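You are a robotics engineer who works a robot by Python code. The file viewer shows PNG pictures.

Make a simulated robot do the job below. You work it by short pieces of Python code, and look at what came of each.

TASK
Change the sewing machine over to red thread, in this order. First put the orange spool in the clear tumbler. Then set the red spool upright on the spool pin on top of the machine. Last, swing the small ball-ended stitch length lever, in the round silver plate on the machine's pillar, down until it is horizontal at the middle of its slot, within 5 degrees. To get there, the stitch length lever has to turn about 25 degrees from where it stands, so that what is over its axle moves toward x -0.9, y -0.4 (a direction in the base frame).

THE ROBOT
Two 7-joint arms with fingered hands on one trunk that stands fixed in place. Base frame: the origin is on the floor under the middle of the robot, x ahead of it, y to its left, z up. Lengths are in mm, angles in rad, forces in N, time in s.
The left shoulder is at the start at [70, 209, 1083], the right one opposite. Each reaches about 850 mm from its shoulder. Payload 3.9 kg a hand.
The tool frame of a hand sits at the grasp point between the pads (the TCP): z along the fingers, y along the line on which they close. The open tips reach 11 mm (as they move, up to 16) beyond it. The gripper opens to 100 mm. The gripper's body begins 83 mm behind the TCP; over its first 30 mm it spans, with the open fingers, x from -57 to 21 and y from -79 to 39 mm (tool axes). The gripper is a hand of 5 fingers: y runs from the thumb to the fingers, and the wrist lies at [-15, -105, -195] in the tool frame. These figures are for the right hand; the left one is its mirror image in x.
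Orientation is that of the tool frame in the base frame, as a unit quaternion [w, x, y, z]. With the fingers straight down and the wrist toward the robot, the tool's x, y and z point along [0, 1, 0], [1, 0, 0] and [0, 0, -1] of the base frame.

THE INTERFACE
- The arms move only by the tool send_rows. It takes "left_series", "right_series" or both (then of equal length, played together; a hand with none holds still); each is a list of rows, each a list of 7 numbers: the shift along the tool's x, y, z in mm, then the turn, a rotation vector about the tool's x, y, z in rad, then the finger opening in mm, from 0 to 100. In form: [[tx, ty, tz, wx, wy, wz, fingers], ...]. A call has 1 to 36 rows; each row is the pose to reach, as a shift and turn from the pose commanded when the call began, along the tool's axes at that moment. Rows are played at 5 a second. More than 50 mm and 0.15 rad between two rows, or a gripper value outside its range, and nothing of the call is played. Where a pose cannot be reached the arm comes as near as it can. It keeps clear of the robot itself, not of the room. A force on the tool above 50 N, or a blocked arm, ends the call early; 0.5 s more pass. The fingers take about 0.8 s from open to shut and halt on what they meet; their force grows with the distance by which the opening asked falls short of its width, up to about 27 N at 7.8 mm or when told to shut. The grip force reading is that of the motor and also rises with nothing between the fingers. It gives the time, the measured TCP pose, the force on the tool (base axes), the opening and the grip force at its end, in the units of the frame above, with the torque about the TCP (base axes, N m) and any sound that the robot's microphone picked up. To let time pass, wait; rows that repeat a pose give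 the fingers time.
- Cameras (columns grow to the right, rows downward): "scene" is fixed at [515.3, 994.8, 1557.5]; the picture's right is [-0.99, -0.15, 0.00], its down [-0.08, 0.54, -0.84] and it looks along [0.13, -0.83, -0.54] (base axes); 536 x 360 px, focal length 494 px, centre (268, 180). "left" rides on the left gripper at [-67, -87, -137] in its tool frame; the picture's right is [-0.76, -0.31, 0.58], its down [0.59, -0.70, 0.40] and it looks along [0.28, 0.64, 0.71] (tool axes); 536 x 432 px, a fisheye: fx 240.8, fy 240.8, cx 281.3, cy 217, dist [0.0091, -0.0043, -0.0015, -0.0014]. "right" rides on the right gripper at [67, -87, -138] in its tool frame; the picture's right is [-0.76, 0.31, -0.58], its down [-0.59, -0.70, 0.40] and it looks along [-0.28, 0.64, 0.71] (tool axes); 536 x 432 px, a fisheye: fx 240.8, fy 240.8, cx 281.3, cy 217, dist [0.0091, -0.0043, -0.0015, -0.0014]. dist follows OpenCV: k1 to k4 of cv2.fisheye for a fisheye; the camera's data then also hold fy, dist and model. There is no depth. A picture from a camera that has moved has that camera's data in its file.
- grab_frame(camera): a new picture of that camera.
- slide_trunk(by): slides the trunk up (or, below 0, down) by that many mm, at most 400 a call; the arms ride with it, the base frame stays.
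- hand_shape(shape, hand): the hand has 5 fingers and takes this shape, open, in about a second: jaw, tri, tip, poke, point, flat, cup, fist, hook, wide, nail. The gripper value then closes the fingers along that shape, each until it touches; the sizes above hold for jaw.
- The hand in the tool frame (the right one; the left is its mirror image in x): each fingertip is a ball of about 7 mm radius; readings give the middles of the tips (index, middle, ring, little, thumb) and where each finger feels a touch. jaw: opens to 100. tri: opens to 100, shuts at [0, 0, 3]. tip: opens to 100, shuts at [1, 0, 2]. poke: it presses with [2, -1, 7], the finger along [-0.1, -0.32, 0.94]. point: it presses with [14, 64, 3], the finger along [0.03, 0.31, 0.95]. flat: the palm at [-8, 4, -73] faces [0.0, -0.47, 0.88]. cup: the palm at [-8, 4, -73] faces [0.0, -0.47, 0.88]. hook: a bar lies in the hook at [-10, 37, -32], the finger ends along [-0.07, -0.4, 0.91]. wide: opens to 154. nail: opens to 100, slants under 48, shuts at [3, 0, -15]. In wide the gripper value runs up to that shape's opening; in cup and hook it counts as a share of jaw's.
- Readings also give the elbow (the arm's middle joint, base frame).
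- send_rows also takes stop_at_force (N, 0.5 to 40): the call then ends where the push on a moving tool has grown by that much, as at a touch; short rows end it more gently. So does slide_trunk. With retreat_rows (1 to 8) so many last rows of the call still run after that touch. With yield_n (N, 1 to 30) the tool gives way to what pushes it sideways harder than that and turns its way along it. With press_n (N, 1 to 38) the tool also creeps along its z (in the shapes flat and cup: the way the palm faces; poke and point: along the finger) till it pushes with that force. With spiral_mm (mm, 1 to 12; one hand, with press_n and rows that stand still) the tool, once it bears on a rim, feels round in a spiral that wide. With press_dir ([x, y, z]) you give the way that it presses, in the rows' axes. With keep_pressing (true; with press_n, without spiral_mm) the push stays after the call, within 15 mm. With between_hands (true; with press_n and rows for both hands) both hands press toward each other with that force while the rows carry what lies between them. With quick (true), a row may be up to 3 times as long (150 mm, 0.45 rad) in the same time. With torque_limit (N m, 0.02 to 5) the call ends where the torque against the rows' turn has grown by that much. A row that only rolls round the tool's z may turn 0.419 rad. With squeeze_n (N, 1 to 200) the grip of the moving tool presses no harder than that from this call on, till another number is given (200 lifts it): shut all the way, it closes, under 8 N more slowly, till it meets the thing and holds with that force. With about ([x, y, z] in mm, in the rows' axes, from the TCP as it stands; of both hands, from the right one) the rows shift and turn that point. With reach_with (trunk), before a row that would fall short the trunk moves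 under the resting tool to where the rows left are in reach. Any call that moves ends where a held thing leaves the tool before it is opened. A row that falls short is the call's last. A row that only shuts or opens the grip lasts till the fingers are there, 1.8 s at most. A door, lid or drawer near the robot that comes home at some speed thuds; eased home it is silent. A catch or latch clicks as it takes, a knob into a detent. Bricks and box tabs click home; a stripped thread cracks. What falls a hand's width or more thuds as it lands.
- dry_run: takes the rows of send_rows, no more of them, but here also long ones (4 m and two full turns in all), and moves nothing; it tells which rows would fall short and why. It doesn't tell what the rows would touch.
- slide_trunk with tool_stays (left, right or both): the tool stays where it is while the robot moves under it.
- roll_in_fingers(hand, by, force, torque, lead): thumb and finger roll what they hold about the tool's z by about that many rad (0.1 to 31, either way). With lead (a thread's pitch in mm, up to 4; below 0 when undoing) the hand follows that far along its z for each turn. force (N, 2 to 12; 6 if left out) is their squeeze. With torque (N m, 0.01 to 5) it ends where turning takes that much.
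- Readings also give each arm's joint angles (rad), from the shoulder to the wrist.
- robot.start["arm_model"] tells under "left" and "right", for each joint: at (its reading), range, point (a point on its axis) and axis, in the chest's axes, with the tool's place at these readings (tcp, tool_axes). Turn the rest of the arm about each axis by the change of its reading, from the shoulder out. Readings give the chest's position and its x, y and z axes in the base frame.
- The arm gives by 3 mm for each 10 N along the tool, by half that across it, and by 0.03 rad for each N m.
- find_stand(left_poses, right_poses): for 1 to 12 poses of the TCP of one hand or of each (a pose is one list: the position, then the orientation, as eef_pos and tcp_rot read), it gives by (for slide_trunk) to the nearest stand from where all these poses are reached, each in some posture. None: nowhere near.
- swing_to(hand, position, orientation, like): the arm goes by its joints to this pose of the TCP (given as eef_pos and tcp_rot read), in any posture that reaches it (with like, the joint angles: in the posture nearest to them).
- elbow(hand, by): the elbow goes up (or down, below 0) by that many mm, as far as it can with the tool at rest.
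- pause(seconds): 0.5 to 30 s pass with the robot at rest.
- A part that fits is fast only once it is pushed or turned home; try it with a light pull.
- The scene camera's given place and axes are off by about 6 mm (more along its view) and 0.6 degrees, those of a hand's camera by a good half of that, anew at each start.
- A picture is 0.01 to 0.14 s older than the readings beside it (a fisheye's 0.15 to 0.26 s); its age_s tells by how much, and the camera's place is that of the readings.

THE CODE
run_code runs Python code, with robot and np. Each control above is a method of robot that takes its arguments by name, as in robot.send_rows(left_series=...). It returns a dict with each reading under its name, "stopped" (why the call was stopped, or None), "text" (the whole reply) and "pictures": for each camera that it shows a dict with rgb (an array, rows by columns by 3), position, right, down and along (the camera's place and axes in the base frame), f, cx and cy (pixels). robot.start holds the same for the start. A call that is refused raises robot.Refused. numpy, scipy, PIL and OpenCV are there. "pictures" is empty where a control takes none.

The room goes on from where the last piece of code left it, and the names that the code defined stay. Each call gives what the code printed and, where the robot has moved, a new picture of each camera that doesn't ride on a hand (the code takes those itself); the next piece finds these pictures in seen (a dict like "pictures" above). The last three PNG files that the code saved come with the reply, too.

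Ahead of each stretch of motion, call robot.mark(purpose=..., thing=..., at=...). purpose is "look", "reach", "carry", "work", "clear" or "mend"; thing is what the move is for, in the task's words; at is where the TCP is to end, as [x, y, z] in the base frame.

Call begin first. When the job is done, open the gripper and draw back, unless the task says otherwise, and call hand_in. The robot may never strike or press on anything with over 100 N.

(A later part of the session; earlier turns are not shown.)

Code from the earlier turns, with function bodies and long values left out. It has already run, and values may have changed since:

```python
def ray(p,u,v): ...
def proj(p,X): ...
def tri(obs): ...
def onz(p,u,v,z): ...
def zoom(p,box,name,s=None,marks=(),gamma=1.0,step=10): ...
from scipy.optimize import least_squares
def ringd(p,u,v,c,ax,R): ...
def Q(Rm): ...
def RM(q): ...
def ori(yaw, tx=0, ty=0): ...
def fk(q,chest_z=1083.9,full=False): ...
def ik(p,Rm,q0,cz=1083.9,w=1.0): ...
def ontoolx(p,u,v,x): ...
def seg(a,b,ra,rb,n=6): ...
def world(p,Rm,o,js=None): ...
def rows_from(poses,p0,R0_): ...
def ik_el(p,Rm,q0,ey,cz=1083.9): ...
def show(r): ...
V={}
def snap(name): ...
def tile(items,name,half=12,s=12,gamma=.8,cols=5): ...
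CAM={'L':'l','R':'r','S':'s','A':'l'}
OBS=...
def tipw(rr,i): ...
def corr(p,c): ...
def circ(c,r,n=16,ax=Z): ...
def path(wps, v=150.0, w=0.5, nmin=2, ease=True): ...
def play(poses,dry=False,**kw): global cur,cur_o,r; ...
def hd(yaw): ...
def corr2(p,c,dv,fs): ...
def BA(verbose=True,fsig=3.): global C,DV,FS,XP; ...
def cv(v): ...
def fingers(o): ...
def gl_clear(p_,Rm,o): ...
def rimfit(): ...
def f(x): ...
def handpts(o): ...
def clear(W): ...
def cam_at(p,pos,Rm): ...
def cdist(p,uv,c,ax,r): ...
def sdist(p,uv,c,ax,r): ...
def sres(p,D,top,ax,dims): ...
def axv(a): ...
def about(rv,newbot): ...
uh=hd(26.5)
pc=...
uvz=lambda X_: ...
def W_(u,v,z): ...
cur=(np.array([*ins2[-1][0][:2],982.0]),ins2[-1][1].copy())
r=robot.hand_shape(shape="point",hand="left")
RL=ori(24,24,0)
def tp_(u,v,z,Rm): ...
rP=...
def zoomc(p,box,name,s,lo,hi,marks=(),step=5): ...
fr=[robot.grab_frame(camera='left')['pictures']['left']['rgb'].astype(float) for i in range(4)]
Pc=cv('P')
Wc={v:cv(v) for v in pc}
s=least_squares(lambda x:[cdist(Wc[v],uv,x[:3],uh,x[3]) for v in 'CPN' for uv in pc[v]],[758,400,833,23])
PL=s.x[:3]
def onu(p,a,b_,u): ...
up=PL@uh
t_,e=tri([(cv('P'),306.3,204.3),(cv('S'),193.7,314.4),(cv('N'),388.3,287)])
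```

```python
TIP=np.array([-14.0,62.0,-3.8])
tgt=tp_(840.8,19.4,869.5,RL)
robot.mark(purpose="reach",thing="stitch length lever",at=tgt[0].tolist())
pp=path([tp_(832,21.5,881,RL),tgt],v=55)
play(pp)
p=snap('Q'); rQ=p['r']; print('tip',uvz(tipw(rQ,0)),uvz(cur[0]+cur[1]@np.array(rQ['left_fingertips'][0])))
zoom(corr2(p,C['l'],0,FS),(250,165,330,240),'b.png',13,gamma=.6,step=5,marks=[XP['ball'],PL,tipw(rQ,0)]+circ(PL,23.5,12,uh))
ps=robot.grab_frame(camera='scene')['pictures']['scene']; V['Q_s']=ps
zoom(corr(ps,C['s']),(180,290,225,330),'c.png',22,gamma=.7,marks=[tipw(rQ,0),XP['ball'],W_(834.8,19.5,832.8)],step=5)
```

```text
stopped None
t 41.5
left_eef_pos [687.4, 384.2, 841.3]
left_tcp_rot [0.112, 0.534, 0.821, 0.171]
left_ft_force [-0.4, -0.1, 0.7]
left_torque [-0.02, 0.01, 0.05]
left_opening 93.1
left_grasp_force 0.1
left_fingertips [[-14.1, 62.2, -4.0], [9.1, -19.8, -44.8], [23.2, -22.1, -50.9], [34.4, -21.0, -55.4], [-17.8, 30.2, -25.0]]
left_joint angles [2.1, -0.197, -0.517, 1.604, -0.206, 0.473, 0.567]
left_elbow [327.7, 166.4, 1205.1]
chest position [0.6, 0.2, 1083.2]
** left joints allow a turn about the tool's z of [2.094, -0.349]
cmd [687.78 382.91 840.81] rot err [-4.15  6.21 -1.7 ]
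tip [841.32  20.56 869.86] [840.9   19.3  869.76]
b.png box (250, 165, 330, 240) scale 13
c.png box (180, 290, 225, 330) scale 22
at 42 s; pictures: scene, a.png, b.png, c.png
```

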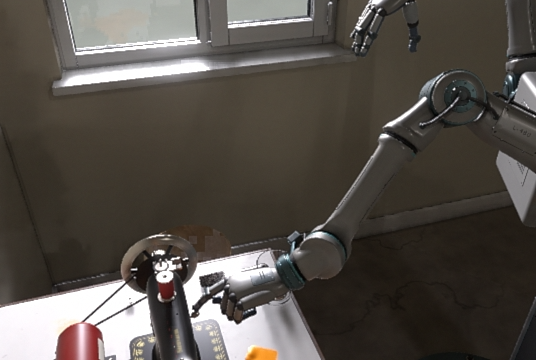

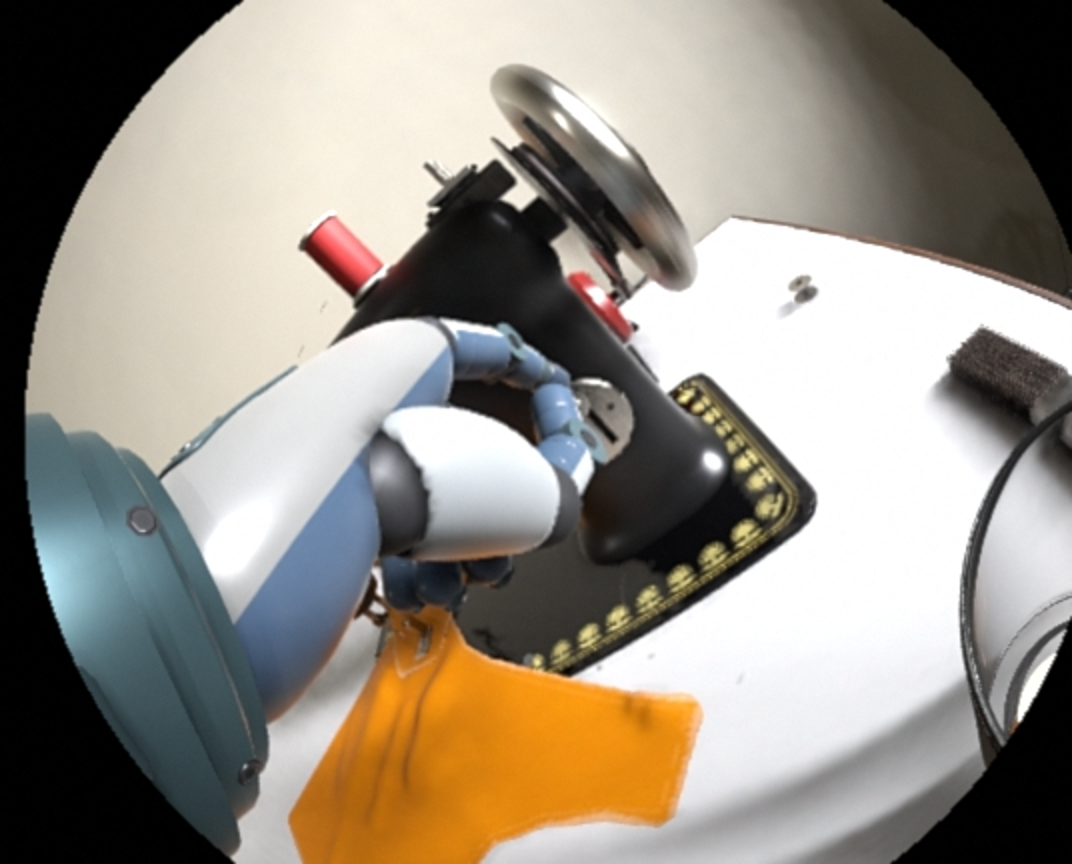

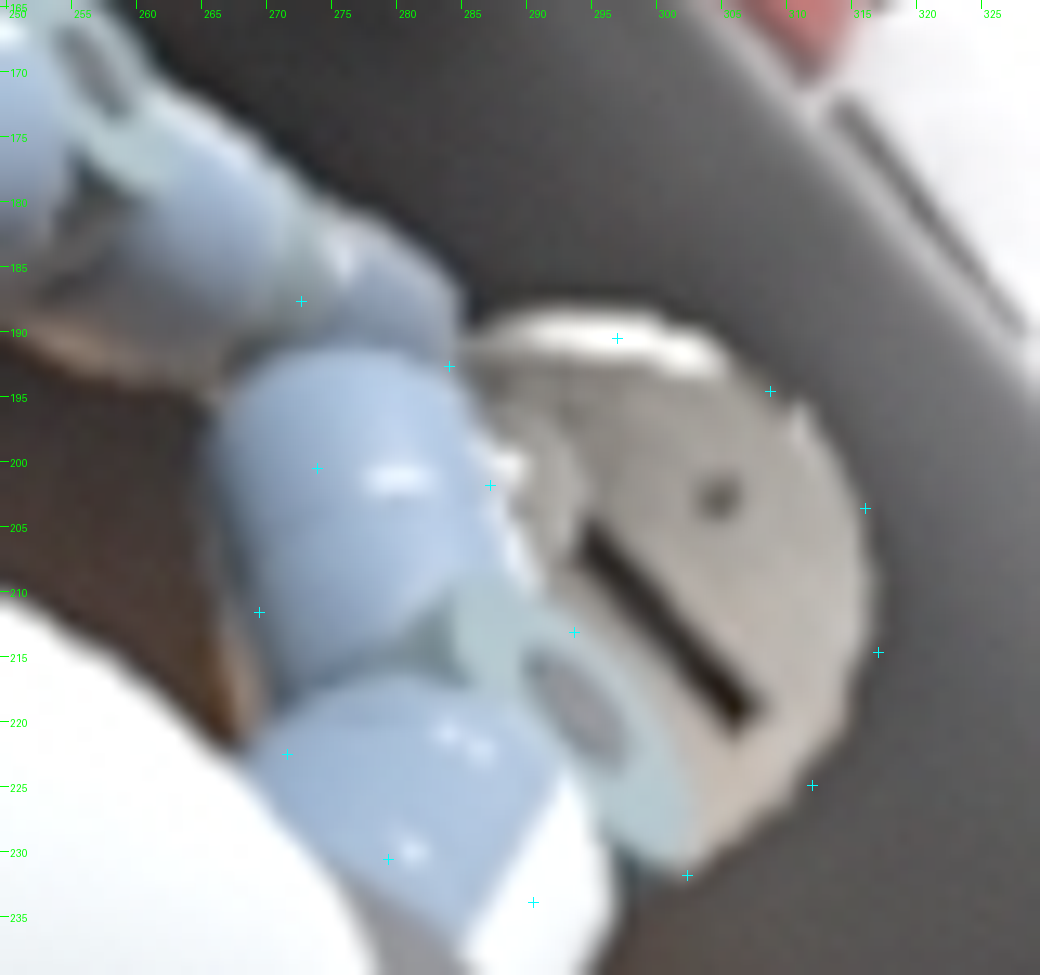

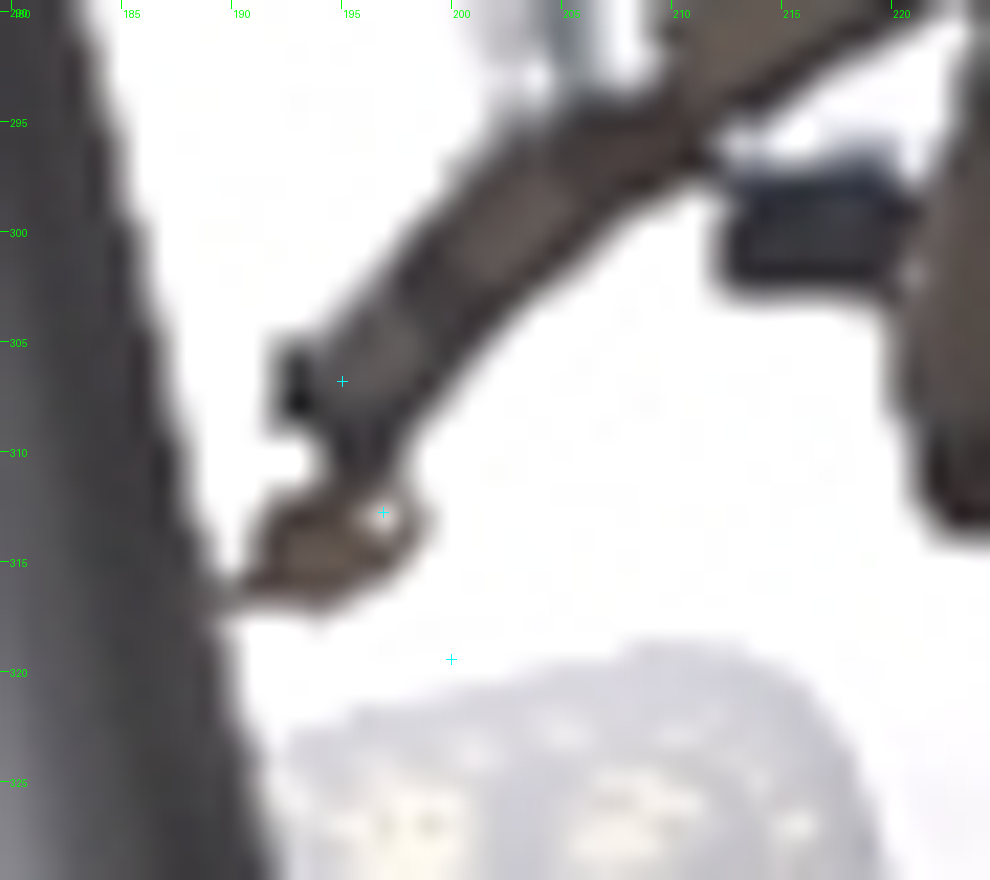

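```python
zs=[866,862,858,854,850.5,847.5,845.5]
def uarc(z):
    h=min(z-12.3-832.8,19.5); return 881-np.sqrt(46.1**2-h*h)+1.3
pp=[tp_(uarc(z),19.4,z,RL) for z in zs]
robot.mark(purpose="work",thing="stitch length lever",at=pp[-1][0].tolist())
play(pp,stop_at_force=12)
p=snap('T'); rT=p['r']; print('tip',uvz(tipw(rT,0)),uvz(cur[0]+cur[1]@np.array(rT['left_fingertips'][0])))
zoom(corr2(p,C['l'],0,FS),(245,160,325,235),'b.png',13,gamma=.6,step=5,marks=[W_(834.8,19.5,832.8),PL]+circ(PL,23.5,12,uh))
ps=robot.grab_frame(camera='scene')['pictures']['scene']; V['T_s']=ps
zoom(corr(ps,C['s']),(180,295,225,335),'c.png',22,gamma=.7,marks=[tipw(rT,0),XP['ball'],W_(834.8,19.5,832.8)],step=5)
```

```text
stopped None
t 43.2
left_eef_pos [683.7, 380.9, 817.0]
left_tcp_rot [0.113, 0.534, 0.82, 0.172]
left_ft_force [0.6, 0.2, 0.8]
left_torque [-0.04, 0.0, -0.01]
left_opening 93.1
left_grasp_force 0.0
left_fingertips [[-14.1, 61.0, -3.2], [9.1, -19.8, -44.8], [23.2, -22.1, -50.9], [34.4, -21.0, -55.4], [-17.8, 30.2, -25.0]]
left_joint angles [2.033, -0.213, -0.529, 1.595, -0.164, 0.517, 0.55]
left_elbow [334.8, 161.7, 1191.3]
chest position [0.2, 0.7, 1083.4]
** left_touch [[-14.2, 60.2, 3.5], None, None, None, None]
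** left joints allow a turn about the tool's z of [2.269, -0.349]
cmd [683.66 380.85 816.81] rot err [-3.23  3.28 -2.89]
tip [835.65  19.24 844.52] [835.53  19.33 844.55]
b.png box (245, 160, 325, 235) scale 13
c.png box (180, 295, 225, 335) scale 22
at 43 s; pictures: scene, a.png, b.png, c.png
```

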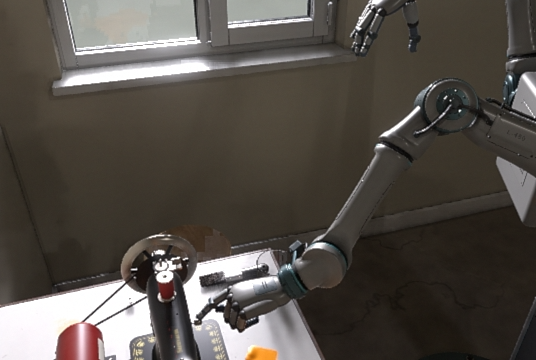

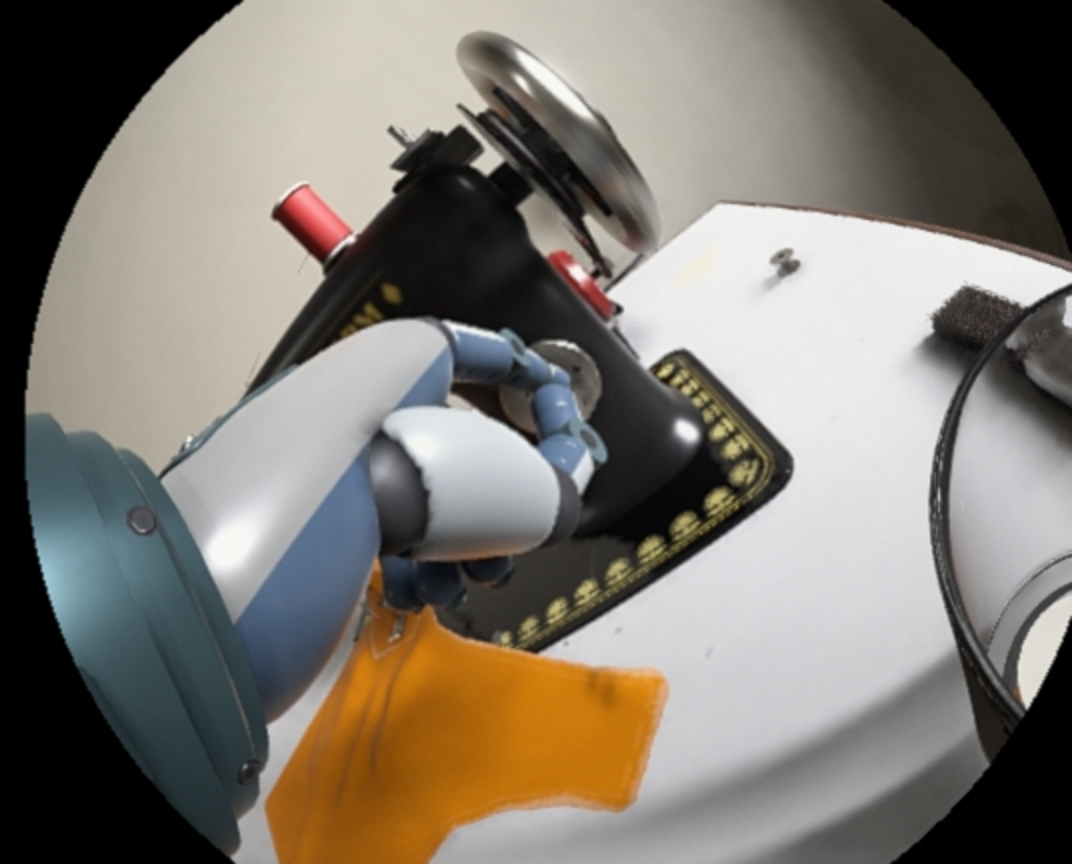

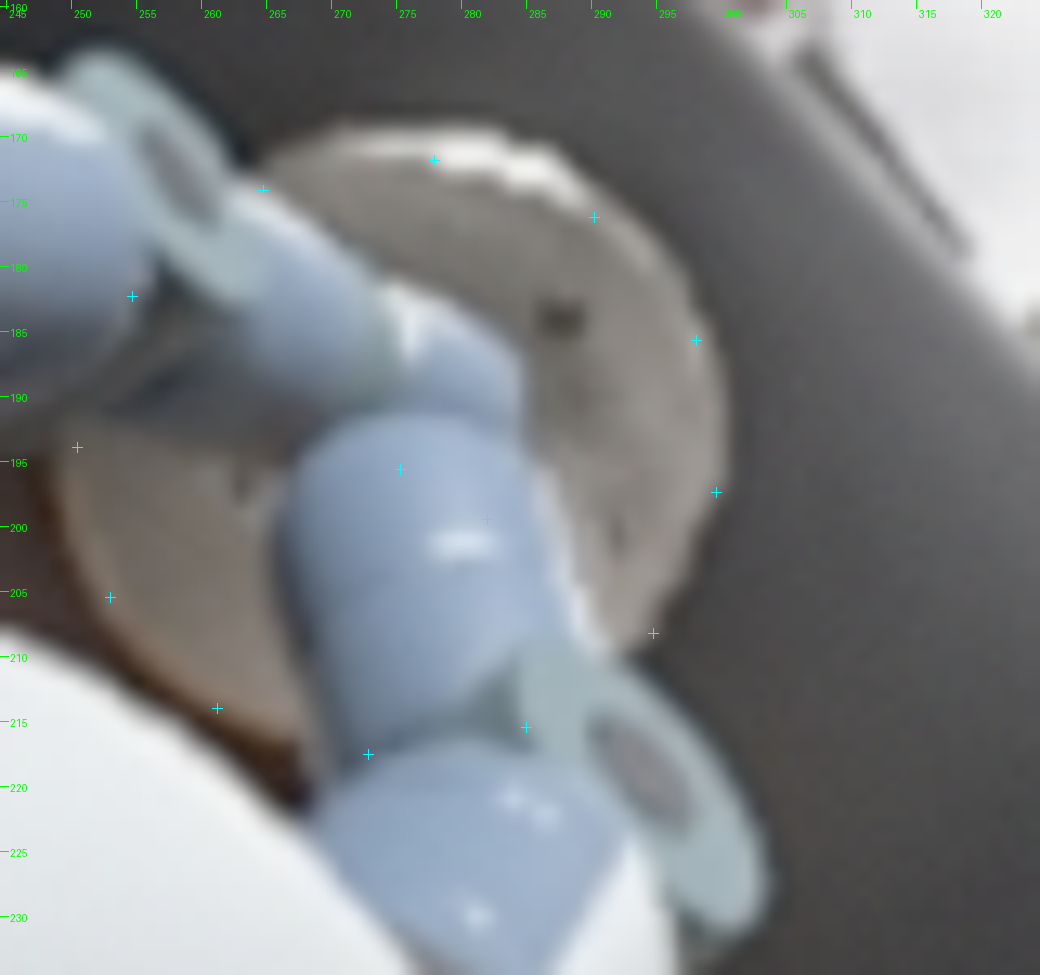

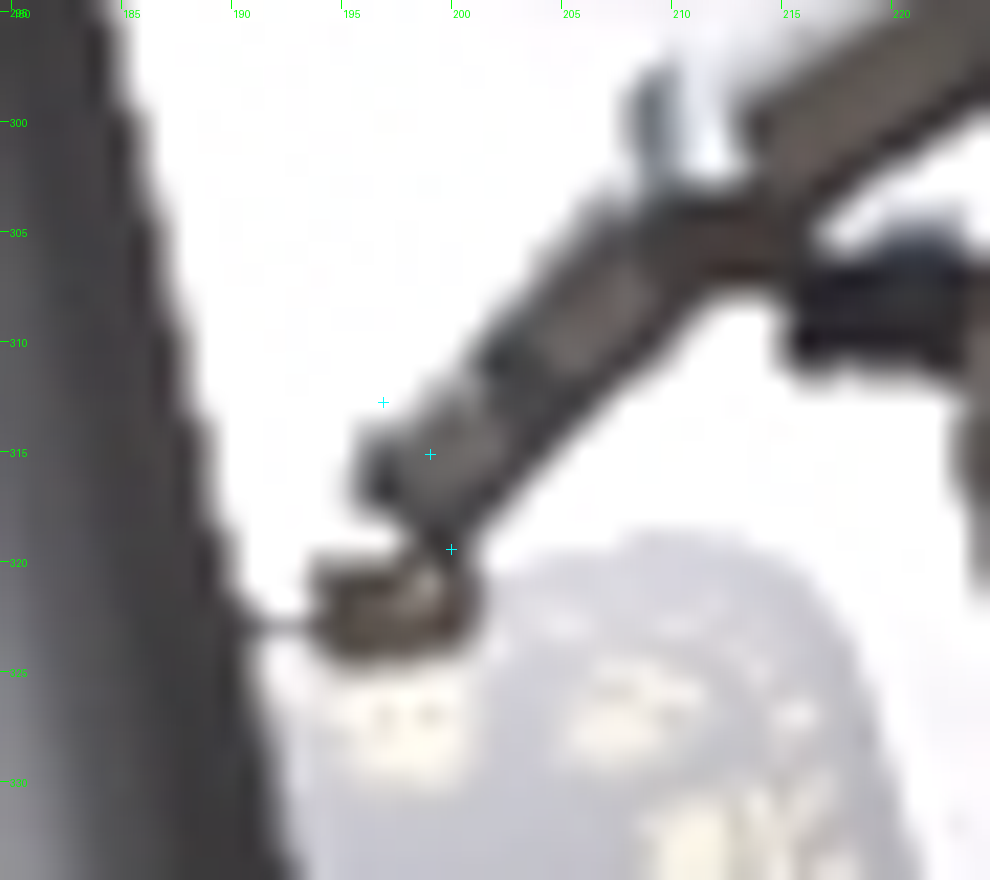

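```python
Sx=cv('S')
def ballat(a,L_=46.1): return W_(881-L_*np.cos(np.radians(a)),19.6,832.8+L_*np.sin(np.radians(a)))
for a in (25,10,5,0,-5,-10,-15): print(a,proj(Sx,ballat(a)),proj(Sx,ballat(a,39.3)),proj(Sx,ballat(a,30)))
fr=np.mean([robot.grab_frame(camera='scene')['pictures']['scene']['rgb'].astype(float) for i in range(4)],0).astype(np.uint8)
q=dict(Sx); q['rgb']=fr; zoom(q,(186,306,208,330),'a.png',40,gamma=.8,step=2,marks=[ballat(a) for a in (25,0,-5,-10)])
q=dict(Sx); q['rgb']=V['P_s']['rgb']; zoom(q,(186,306,208,330),'b.png',40,gamma=.8,step=2,marks=[ballat(a) for a in (25,0,-5,-10)])
q=dict(Sx); q['rgb']=V['Q_s']['rgb']; zoom(q,(186,300,208,324),'c.png',40,gamma=.8,step=2,marks=[ballat(a) for a in (25,0,-5,-10)])
print(rQ['text'])
```

```text
25 [196.87 312.85] [193.68 314.71] [189.3  317.26]
10 [199.3  316.66] [195.77 317.95] [190.92 319.72]
5 [199.74 318.07] [196.15 319.15] [191.23 320.63]
0 [200.   319.52] [196.38 320.39] [191.41 321.58]
-5 [200.07 321.01] [196.45 321.66] [191.47 322.55]
-10 [199.95 322.53] [196.35 322.96] [191.4  323.54]
-15 [199.65 324.06] [196.1  324.27] [191.22 324.55]
a.png box (186, 306, 208, 330) scale 40
b.png box (186, 306, 208, 330) scale 40
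c.png box (186, 300, 208, 324) scale 40
t: 41.5
left_eef_pos: [687.4, 384.2, 841.3]
left_tcp_rot: [0.112, 0.534, 0.821, 0.171]
left_ft_force: [-0.4, -0.1, 0.7]
left_torque: [-0.02, 0.01, 0.05]
left_opening: 93.1
left_grasp_force: 0.1
left_shape: point
left_fingertips: [[-14.1, 62.2, -4.0], [9.1, -19.8, -44.8], [23.2, -22.1, -50.9], [34.4, -21.0, -55.4], [-17.8, 30.2, -25.0]]
left_joint angles: [2.1, -0.197, -0.517, 1.604, -0.206, 0.473, 0.567]
left_elbow: [327.7, 166.4, 1205.1]
right_eef_pos: [433.3, 0.9, 1233.4]
right_tcp_rot: [0.0, 0.531, 0.847, 0.0]
right_ft_force: [-0.6, 0.0, -0.4]
right_torque: [0.03, -0.01, 0.01]
right_opening: 99.8
right_grasp_force: 0.1
right_shape: jaw
right_fingertips: [[5.7, 55.0, 0.1], [-11.4, 56.8, 4.4], [-28.2, 56.6, -0.7], [-43.3, 52.9, -20.5], [-0.1, -58.0, 3.3]]
right_joint angles: [2.96, 0.45, 0.97, 1.672, -0.319, -1.367, 0.892]
right_elbow: [135.0, -315.1, 1345.2]
left joints allow a turn about the tool's z of: [2.094, -0.349]
trunk travel left (down, up): [-725.0, 115.0]
chest position: [0.6, 0.2, 1083.2]
chest axes: [[1.0, 0.0, 0.0], [0.0, 1.0, 0.0], [0.0, 0.0, 1.0]]
at 43 s; pictures: a.png, b.png, c.png
```

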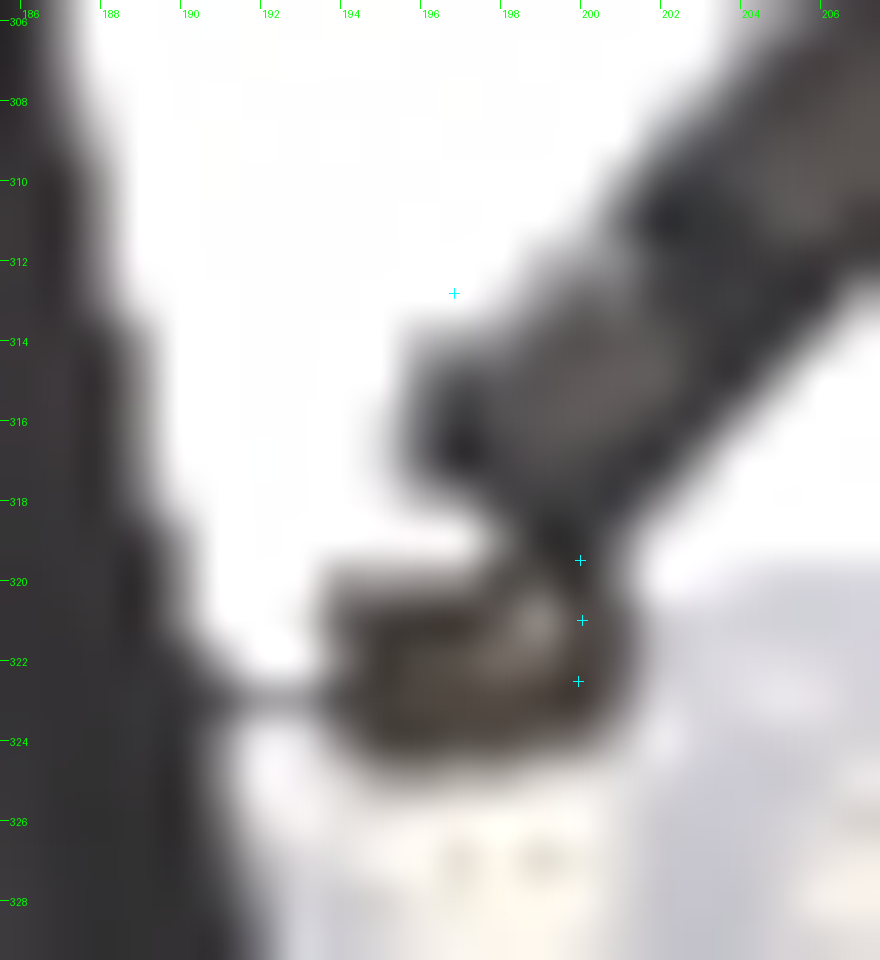

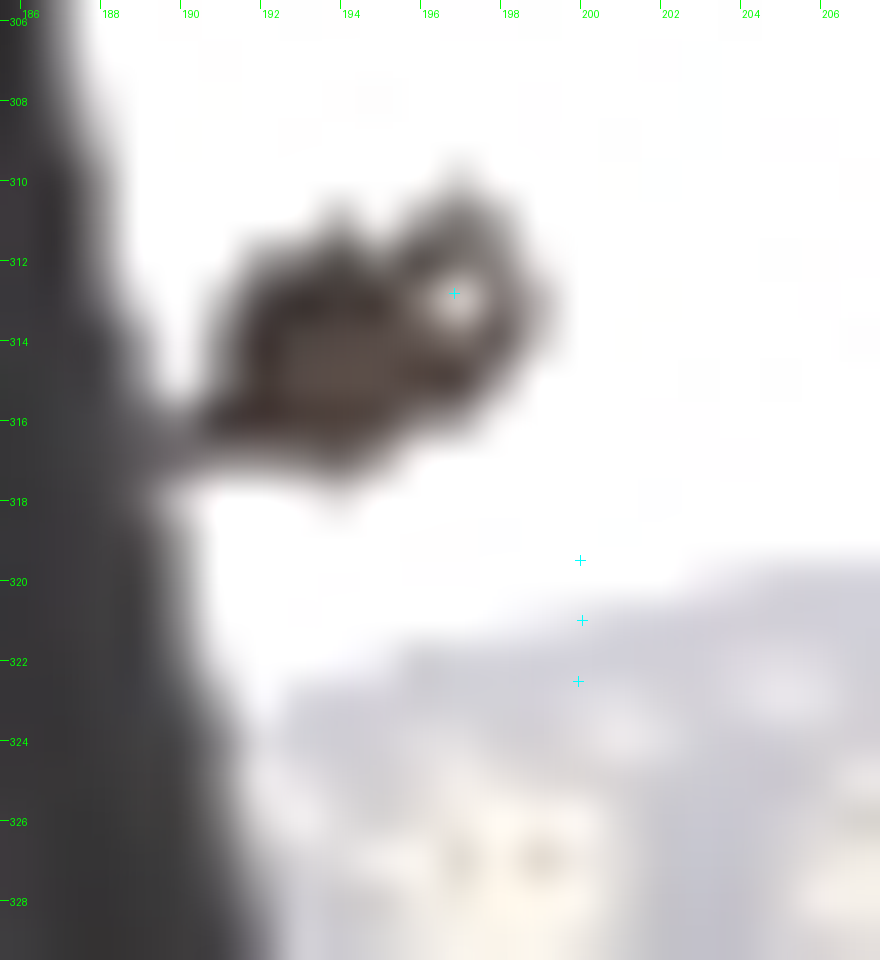

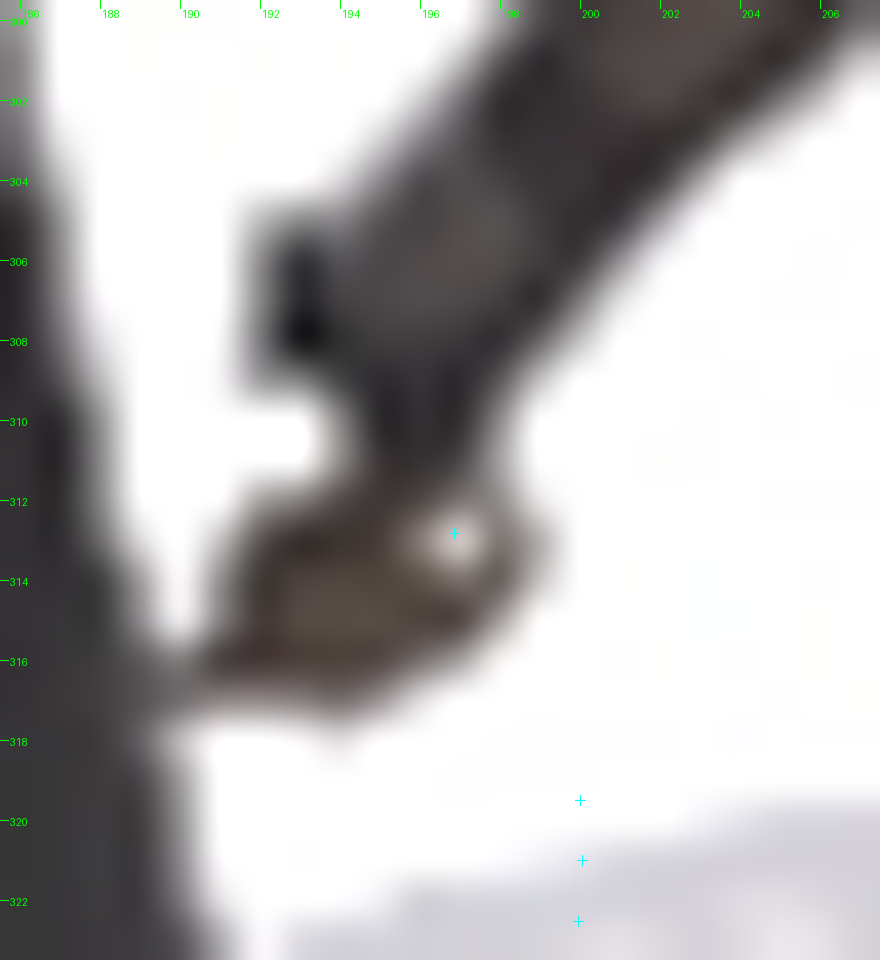

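```python
tgt=tp_(815.5,27,885,RL)
robot.mark(purpose="clear",thing="stitch length lever",at=tgt[0].tolist())
pp=path([tp_(834,19.6,853,RL),tgt],v=70)
play(pp)
p=snap('U'); rU=p['r']; CAM['U']='l'
V['U']['rgb']=np.mean([robot.grab_frame(camera='left')['pictures']['left']['rgb'].astype(float) for i in range(4)],0).astype(np.uint8)
c=proj(cv('U'),PL).round().astype(int); print(c)
zoomc(cv('U'),(c[0]-25,c[1]-25,c[0]+25,c[1]+25),'b.png',20,20,170,marks=[ballat(a) for a in (5,0,-5,-10)])
fr=np.mean([robot.grab_frame(camera='scene')['pictures']['scene']['rgb'].astype(float) for i in range(4)],0).astype(np.uint8)
q=dict(Sx); q['rgb']=fr; V['U_s']=q; zoom(q,(186,306,208,330),'c.png',40,gamma=.8,step=2,marks=[ballat(a) for a in (25,0,-5,-10)])
```

```text
stopped None
t 44.7
left_eef_pos [662.0, 379.6, 855.2]
left_tcp_rot [0.112, 0.534, 0.821, 0.171]
left_ft_force [-0.4, -0.4, 0.0]
left_torque [0.0, -0.01, 0.01]
left_opening 0.1
left_grasp_force 0.0
left_fingertips [[-14.4, 61.6, -2.5], [9.1, -19.8, -44.8], [23.2, -22.1, -50.9], [34.4, -21.0, -55.4], [-17.8, 30.2, -25.0]]
left_joint angles [2.189, -0.227, -0.503, 1.737, -0.234, 0.522, 0.552]
left_elbow [316.2, 158.7, 1224.7]
chest position [0.2, 0.7, 1083.4]
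** left joints allow a turn about the tool's z of [2.618, -0.175]
cmd [661.75 378.42 856.31] rot err [-4.15  6.21 -1.7 ]
[304 209]
b.png box (np.int64(279), np.int64(184), np.int64(329), np.int64(234)) scale 20
c.png box (186, 306, 208, 330) scale 40
at 45 s; pictures: scene, a.png, b.png, c.png
```

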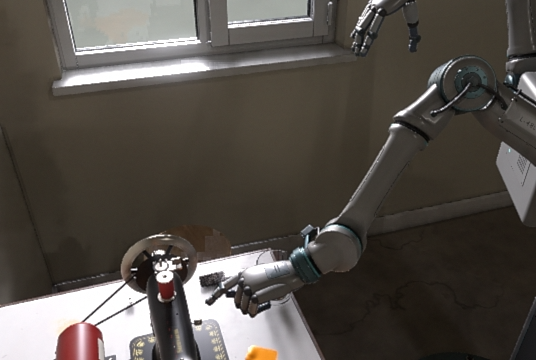

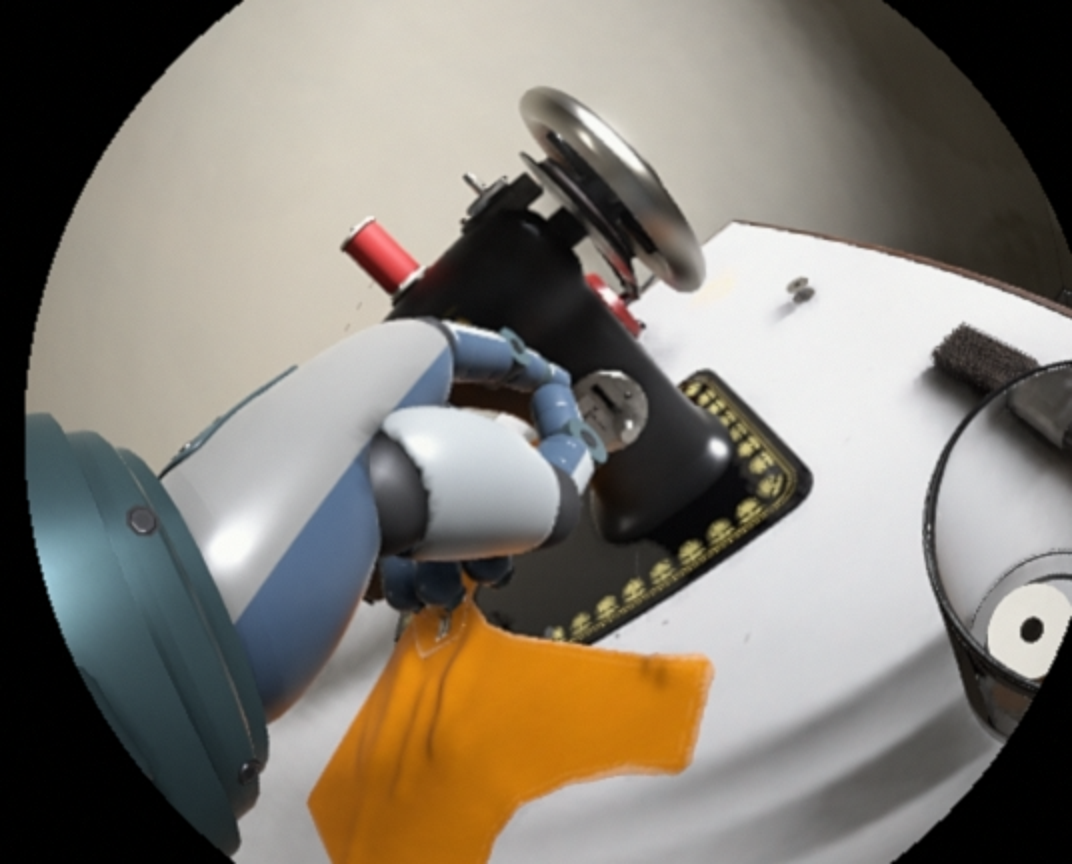

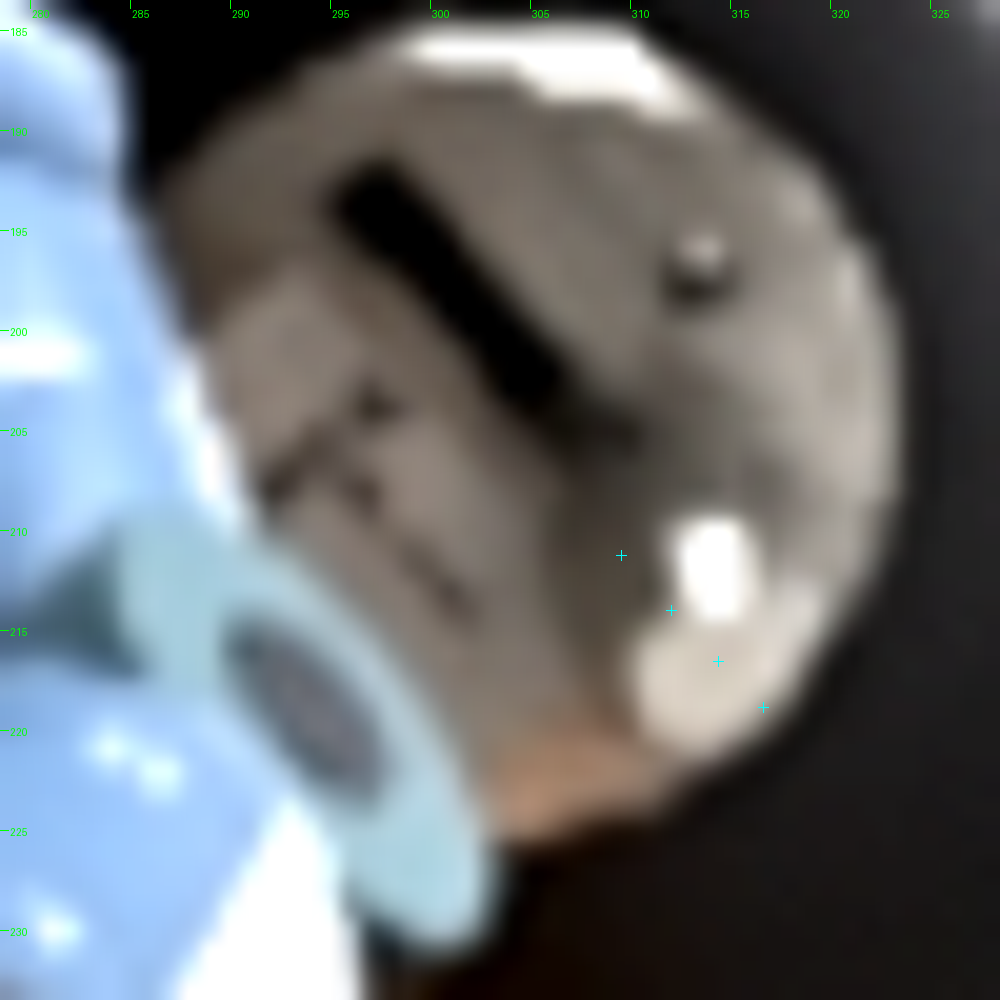

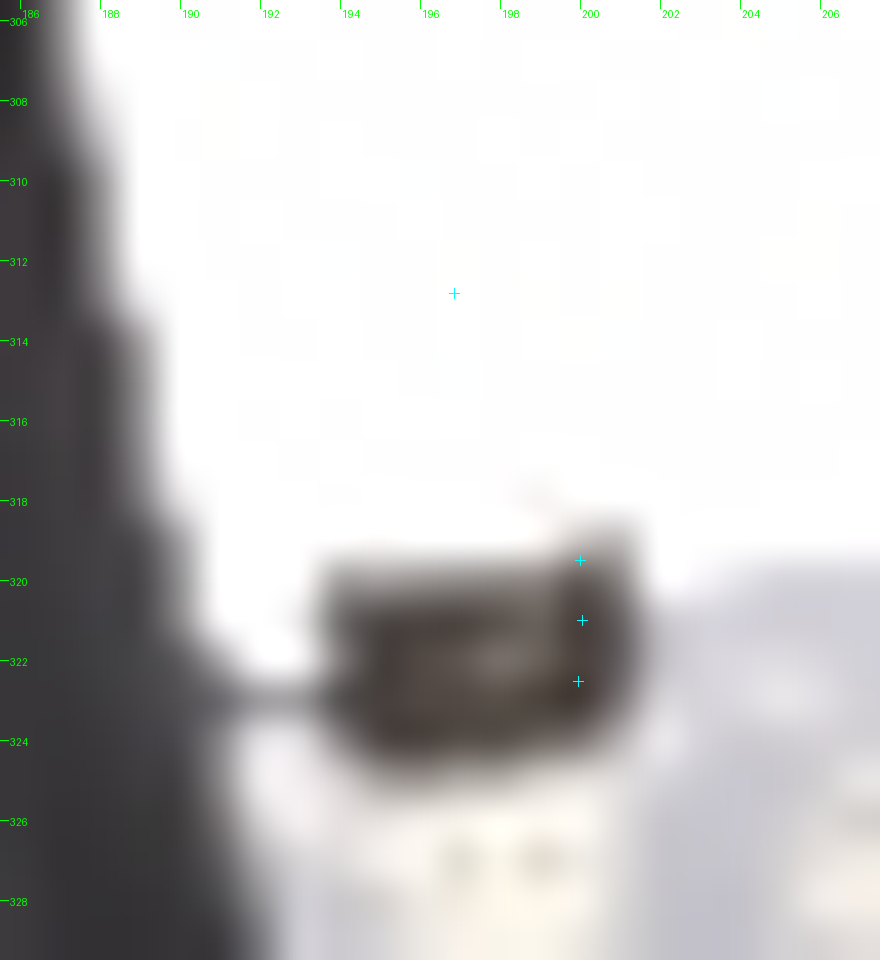

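```python
U=cv('U')
tile([(U,XP[n],n) for n in ['c2','thimble','pscrew']],'a.png',half=12,s=14,cols=3)
zoomc(V['U'],(298,196,326,226),'b.png',32,40,230,step=2)
zoomc(V['P'],(292,191,320,219),'c.png',32,30,150,step=2)
```

```text
b.png box (298, 196, 326, 226) scale 32
c.png box (292, 191, 320, 219) scale 32
at 45 s; pictures: a.png, b.png, c.png
```

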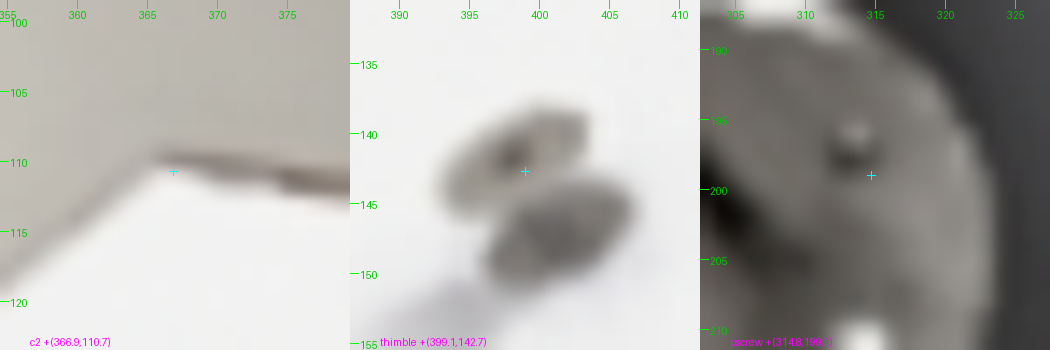

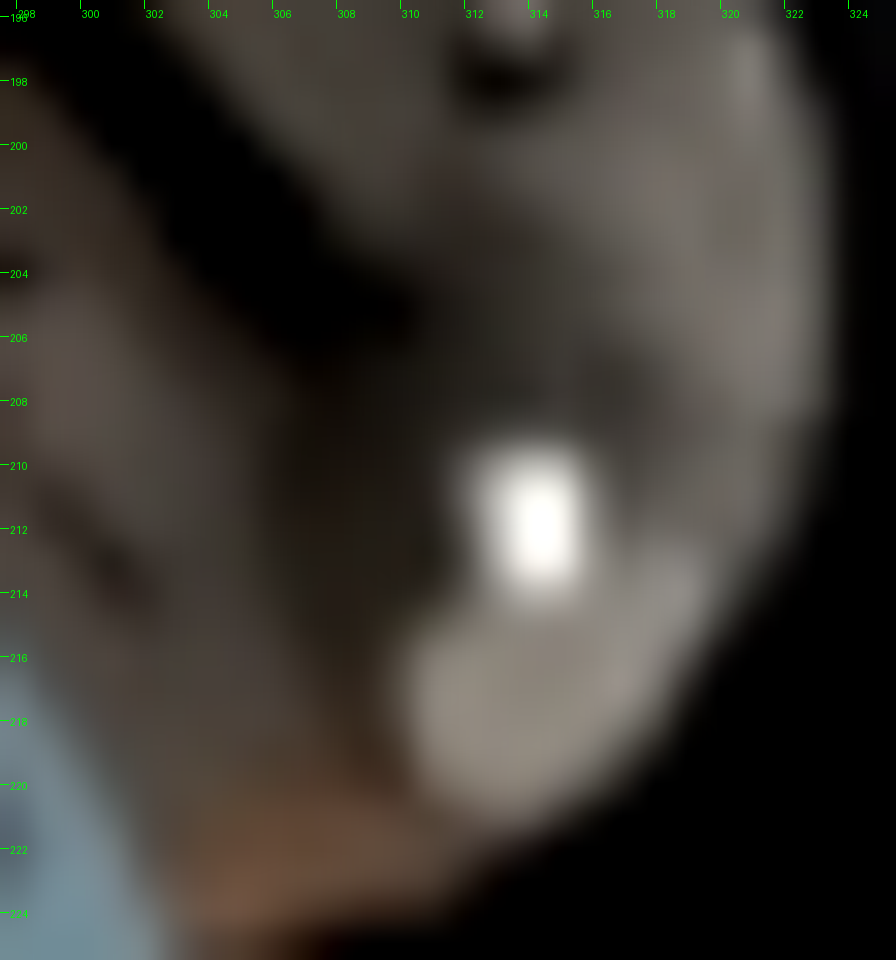

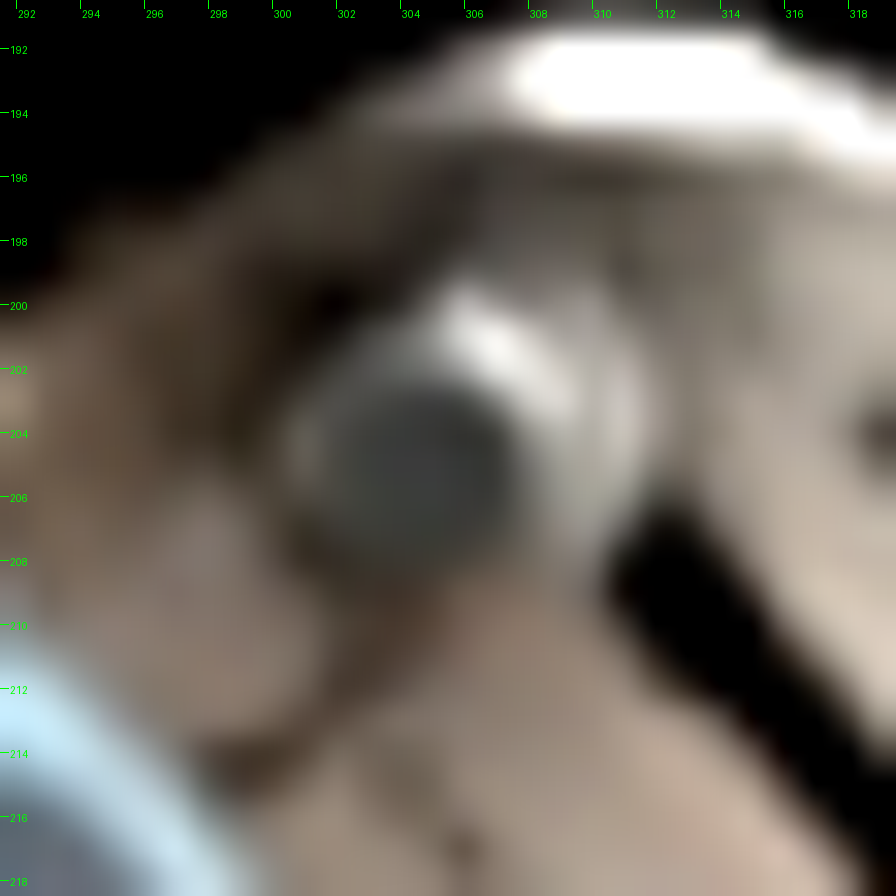

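```python
OBS['c2'].append(('U',366,110,.7)); OBS['thimble'].append(('U',398.3,141.7,.4)); OBS['pscrew'].append(('U',313.4,197.4,.3))
OBS['face']=[('P',304.4,205.1,.3),('N',390.9,290.8,.4)]
BA(False); print({v:DV[v] for v in 'PU'})
pc['U']=[(323.4,203),(322,211),(318.7,217),(311.5,224),(305,225.8),(300,187.7),(306,188.3),(312,189.6),(321.5,197)]
Wc={v:cv(v) for v in pc}
s=least_squares(lambda x:[cdist(Wc[v],uv,x[:3],uh,x[3]) for v in 'CPNU' for uv in pc[v]],[758,400,833,23]); print('plate',uvz(s.x[:3]),s.x[3],s.fun[-9:]); PL=s.x[:3]; up=PL@uh
print('pscrew',uvz(XP['pscrew']),'face0',uvz(XP['face']))
st=onu(cv('U'),296.3,192.9,up); sb=onu(cv('P'),321.9,219.5,up); print('slot',st,sb,(st+sb)/2)
for u in (828,830,832,834): print('face now',onu(cv('U'),313.9,218.1,u))
f0=uvz(XP['face']); zp=(st[2]+sb[2])/2
for a0 in (22,25,28):
    L_=(f0[2]-zp)/np.sin(np.radians(a0)); u0=f0[0]+L_*np.cos(np.radians(a0))
    s=least_squares(lambda x:proj(cv('U'),W_(u0-L_*np.cos(x[0]),x[1],zp+L_*np.sin(x[0])))-[313.9,218.1],[0,19.5])
    a=s.x[0]; k0=W_(u0-(L_-7)*np.cos(np.radians(a0)),19.6,zp+(L_-7)*np.sin(np.radians(a0))); k1=W_(u0-(L_-7)*np.cos(a),19.6,zp+(L_-7)*np.sin(a))
    print(a0,'L',L_,'pivot u',u0,'angle now',np.degrees(a),'v',s.x[1],'scene shift',proj(Sx,k1)-proj(Sx,k0),proj(Sx,k0),proj(Sx,k1))
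```

```text
{'P': array([-0.79,  0.03,  0.16,  0.04, -1.44, -0.35]), 'U': array([ 0.56,  0.7 , -0.01, -1.18,  1.03,  0.49])}
plate [856.21  26.33 832.94] 23.19537299352823 [ 0.07 -0.72 -0.89 -0.11 -0.54  0.18 -0.62 -0.43  0.25]
pscrew [855.62   9.98 834.57] face0 [836.73  20.27 854.17]
slot [856.21  20.27 850.81] [856.21  19.81 817.35] [856.21  20.04 834.08]
face now [828.    19.96 830.27]
face now [830.    20.3  829.15]
face now [832.    20.64 828.03]
face now [834.    20.98 826.91]
22 L 53.63293531783639 pivot u 886.4580777006864 angle now -7.237771612979703 v 20.851084922569463 scene shift [2.63 8.24] [194.75 313.63] [197.38 321.87]
25 L 47.53995038349237 pivot u 879.8163132288588 angle now -7.806149319592028 v 20.76055715827787 scene shift [2.81 7.93] [194.84 313.74] [197.65 321.67]
28 L 42.79545937795927 pivot u 874.5166338440248 angle now -8.25937051252245 v 20.667281839806055 scene shift [2.99 7.63] [194.94 313.84] [197.93 321.47]
at 45 s; pictures: none, as the robot has not moved
```

```python
GL=np.array([620,229,755.])
def pointpts():
    s=[]
    s+=seg((-12,28,-81),(-13,47,-42),11,10)+seg((-13,47,-42),TIP,10,7.5)
    for x,y in ((9,22),(27,18),(43,9)): s+=seg((x,y+4,-80),(x,y,-28),11,10)+seg((x,y,-28),(x*.85,-20,-45),10,9)
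    for x in (-10,8,26,44): s+=seg((x,15-max(0,x-8)*.3,-90),(15+(x-15)*.6,-55,-128),16,20)
    s+=seg((-3,-52,-100),(-15,-10,-55),22,15)+seg((-15,-10,-55),(-18,30,-25),13,9)
    s+=seg((15,-65,-142),(15,-105,-195),42,50)+seg((-67,-87,-137),(-75,-105,-158),22,22,3)
    return np.array(s)
def wp(p_,Rm): H=pointpts(); return np.c_[H[:,:3]@Rm.T+p_,H[:,3]]
print('at the press',clear(wp(*tp_(836,19.4,845,RL)[:2])))
for yaw,tx in [(24,24),(15,24),(12,30),(8,33),(12,35)]:
    Rm=ori(yaw,tx); print(yaw,tx,clear(wp(*tp_(830,20,808,Rm)[:2])),clear(wp(*tp_(812,20,812,Rm)[:2])))
RU=ori(12,31)
TIP=np.array([-14.2,61.6,-3.2])
ppu=path([tp_(809,23,850,ori(17,28)),tp_(813,20.8,816,RU),tp_(823,20.5,807.5,RU),tp_(830.5,20.5,808,RU)],v=90)
for a,b_,o in ppu: print(uvz(a+b_@TIP),clear(wp(a,b_)))
d=play(ppu+[tp_(830.5,20.5,822,RU)],dry=True)
```

```text
at the press {'wheel': 63, 'hub': 79, 'glass': 37, 'arm': 47, 'pillar': 3, 'table': 80}
24 24 {'wheel': 78, 'hub': 104, 'glass': 2, 'arm': 76, 'pillar': 9, 'table': 43} {'wheel': 85, 'hub': 113, 'glass': 10, 'arm': 87, 'pillar': 27, 'table': 47}
15 24 {'wheel': 81, 'hub': 105, 'glass': 24, 'arm': 76, 'pillar': 9, 'table': 43} {'wheel': 86, 'hub': 114, 'glass': 32, 'arm': 86, 'pillar': 27, 'table': 47}
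12 30 {'wheel': 82, 'hub': 108, 'glass': 32, 'arm': 79, 'pillar': 9, 'table': 37} {'wheel': 86, 'hub': 115, 'glass': 39, 'arm': 89, 'pillar': 27, 'table': 41}
8 33 {'wheel': 82, 'hub': 109, 'glass': 46, 'arm': 81, 'pillar': 9, 'table': 33} {'wheel': 86, 'hub': 115, 'glass': 53, 'arm': 89, 'pillar': 27, 'table': 37}
12 35 {'wheel': 82, 'hub': 109, 'glass': 33, 'arm': 82, 'pillar': 9, 'table': 30} {'wheel': 86, 'hub': 115, 'glass': 41, 'arm': 90, 'pillar': 27, 'table': 34}
[813.16  25.86 876.5 ] {'wheel': 68, 'hub': 81, 'glass': 71, 'arm': 45, 'pillar': 26, 'table': 111}
[810.72  24.42 864.14] {'wheel': 70, 'hub': 87, 'glass': 59, 'arm': 54, 'pillar': 29, 'table': 97}
[808.91  22.91 848.98] {'wheel': 73, 'hub': 94, 'glass': 48, 'arm': 64, 'pillar': 30, 'table': 81}
[808.95  21.29 832.17] {'wheel': 78, 'hub': 104, 'glass': 42, 'arm': 76, 'pillar': 30, 'table': 62}
[812.37  20.73 817.42] {'wheel': 84, 'hub': 111, 'glass': 40, 'arm': 85, 'pillar': 27, 'table': 46}
[821.94  20.53 807.62] {'wheel': 85, 'hub': 113, 'glass': 36, 'arm': 85, 'pillar': 17, 'table': 36}
[830.5  20.5 808. ] {'wheel': 82, 'hub': 108, 'glass': 33, 'arm': 79, 'pillar': 8, 'table': 37}
8 every row is in reach
left fingertips at the last pose, as now bent (base frame): [[734.0, 389.0, 821.0], [639.0, 394.0, 815.0], [632.0, 405.0, 819.0], [629.0, 416.0, 824.0], [697.0, 377.0, 824.0]]
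at 45 s; pictures: scene
```

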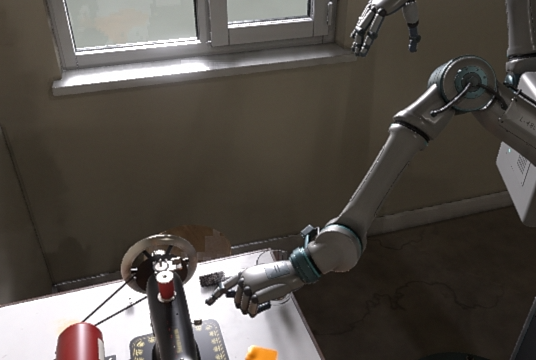

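```python
def knob_pic(name):
    fr=np.mean([robot.grab_frame(camera='scene')['pictures']['scene']['rgb'].astype(float) for i in range(3)],0).astype(np.uint8)
    q=dict(cv('S')); q['rgb']=fr; zoom(q,(186,308,212,334),name,36,gamma=.8,step=2,marks=[W_(879.8-40.5*np.cos(np.radians(a)),19.6,834.1+40.5*np.sin(np.radians(a))) for a in (25,0,-7.8)]); return q
pp=ppu+[tp_(830.5,20.5,z,RU) for z in (811.5,814.5,817)]
robot.mark(purpose="mend",thing="stitch length lever",at=pp[-1][0].tolist())
play(pp)
print('tip',uvz(tipw(r,0)),uvz(cur[0]+cur[1]@np.array(r['left_fingertips'][0])))
V['W_s']=knob_pic('c.png')
q=dict(V['U_s']); zoom(q,(186,308,212,334),'b.png',36,gamma=.8,step=2,marks=[W_(879.8-40.5*np.cos(np.radians(a)),19.6,834.1+40.5*np.sin(np.radians(a))) for a in (25,0,-7.8)])
p=snap('W')
```

```text
stopped None
t 46.9
left_eef_pos [679.9, 391.4, 782.7]
left_tcp_rot [0.167, 0.607, 0.748, 0.208]
left_ft_force [0.1, 0.5, 0.2]
left_torque [-0.01, -0.01, 0.0]
left_opening 0.1
left_grasp_force 0.0
left_fingertips [[-14.4, 61.6, -2.5], [9.1, -19.8, -44.8], [23.2, -22.1, -50.9], [34.4, -21.0, -55.4], [-17.8, 30.2, -25.0]]
left_joint angles [1.894, -0.098, -0.548, 1.555, -0.405, 0.932, 0.408]
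left_elbow [351.2, 194.7, 1150.9]
chest position [0.2, 0.7, 1083.4]
** left joints allow a turn about the tool's z of [2.443, -0.873]
cmd [681.11 392.17 782.53] rot err [ 2.46  1.32 -1.32]
tip [829.34  19.91 816.49] [830.8   20.22 816.4 ]
c.png box (186, 308, 212, 334) scale 36
b.png box (186, 308, 212, 334) scale 36
at 47 s; pictures: scene, c.png, b.png, a.png
```

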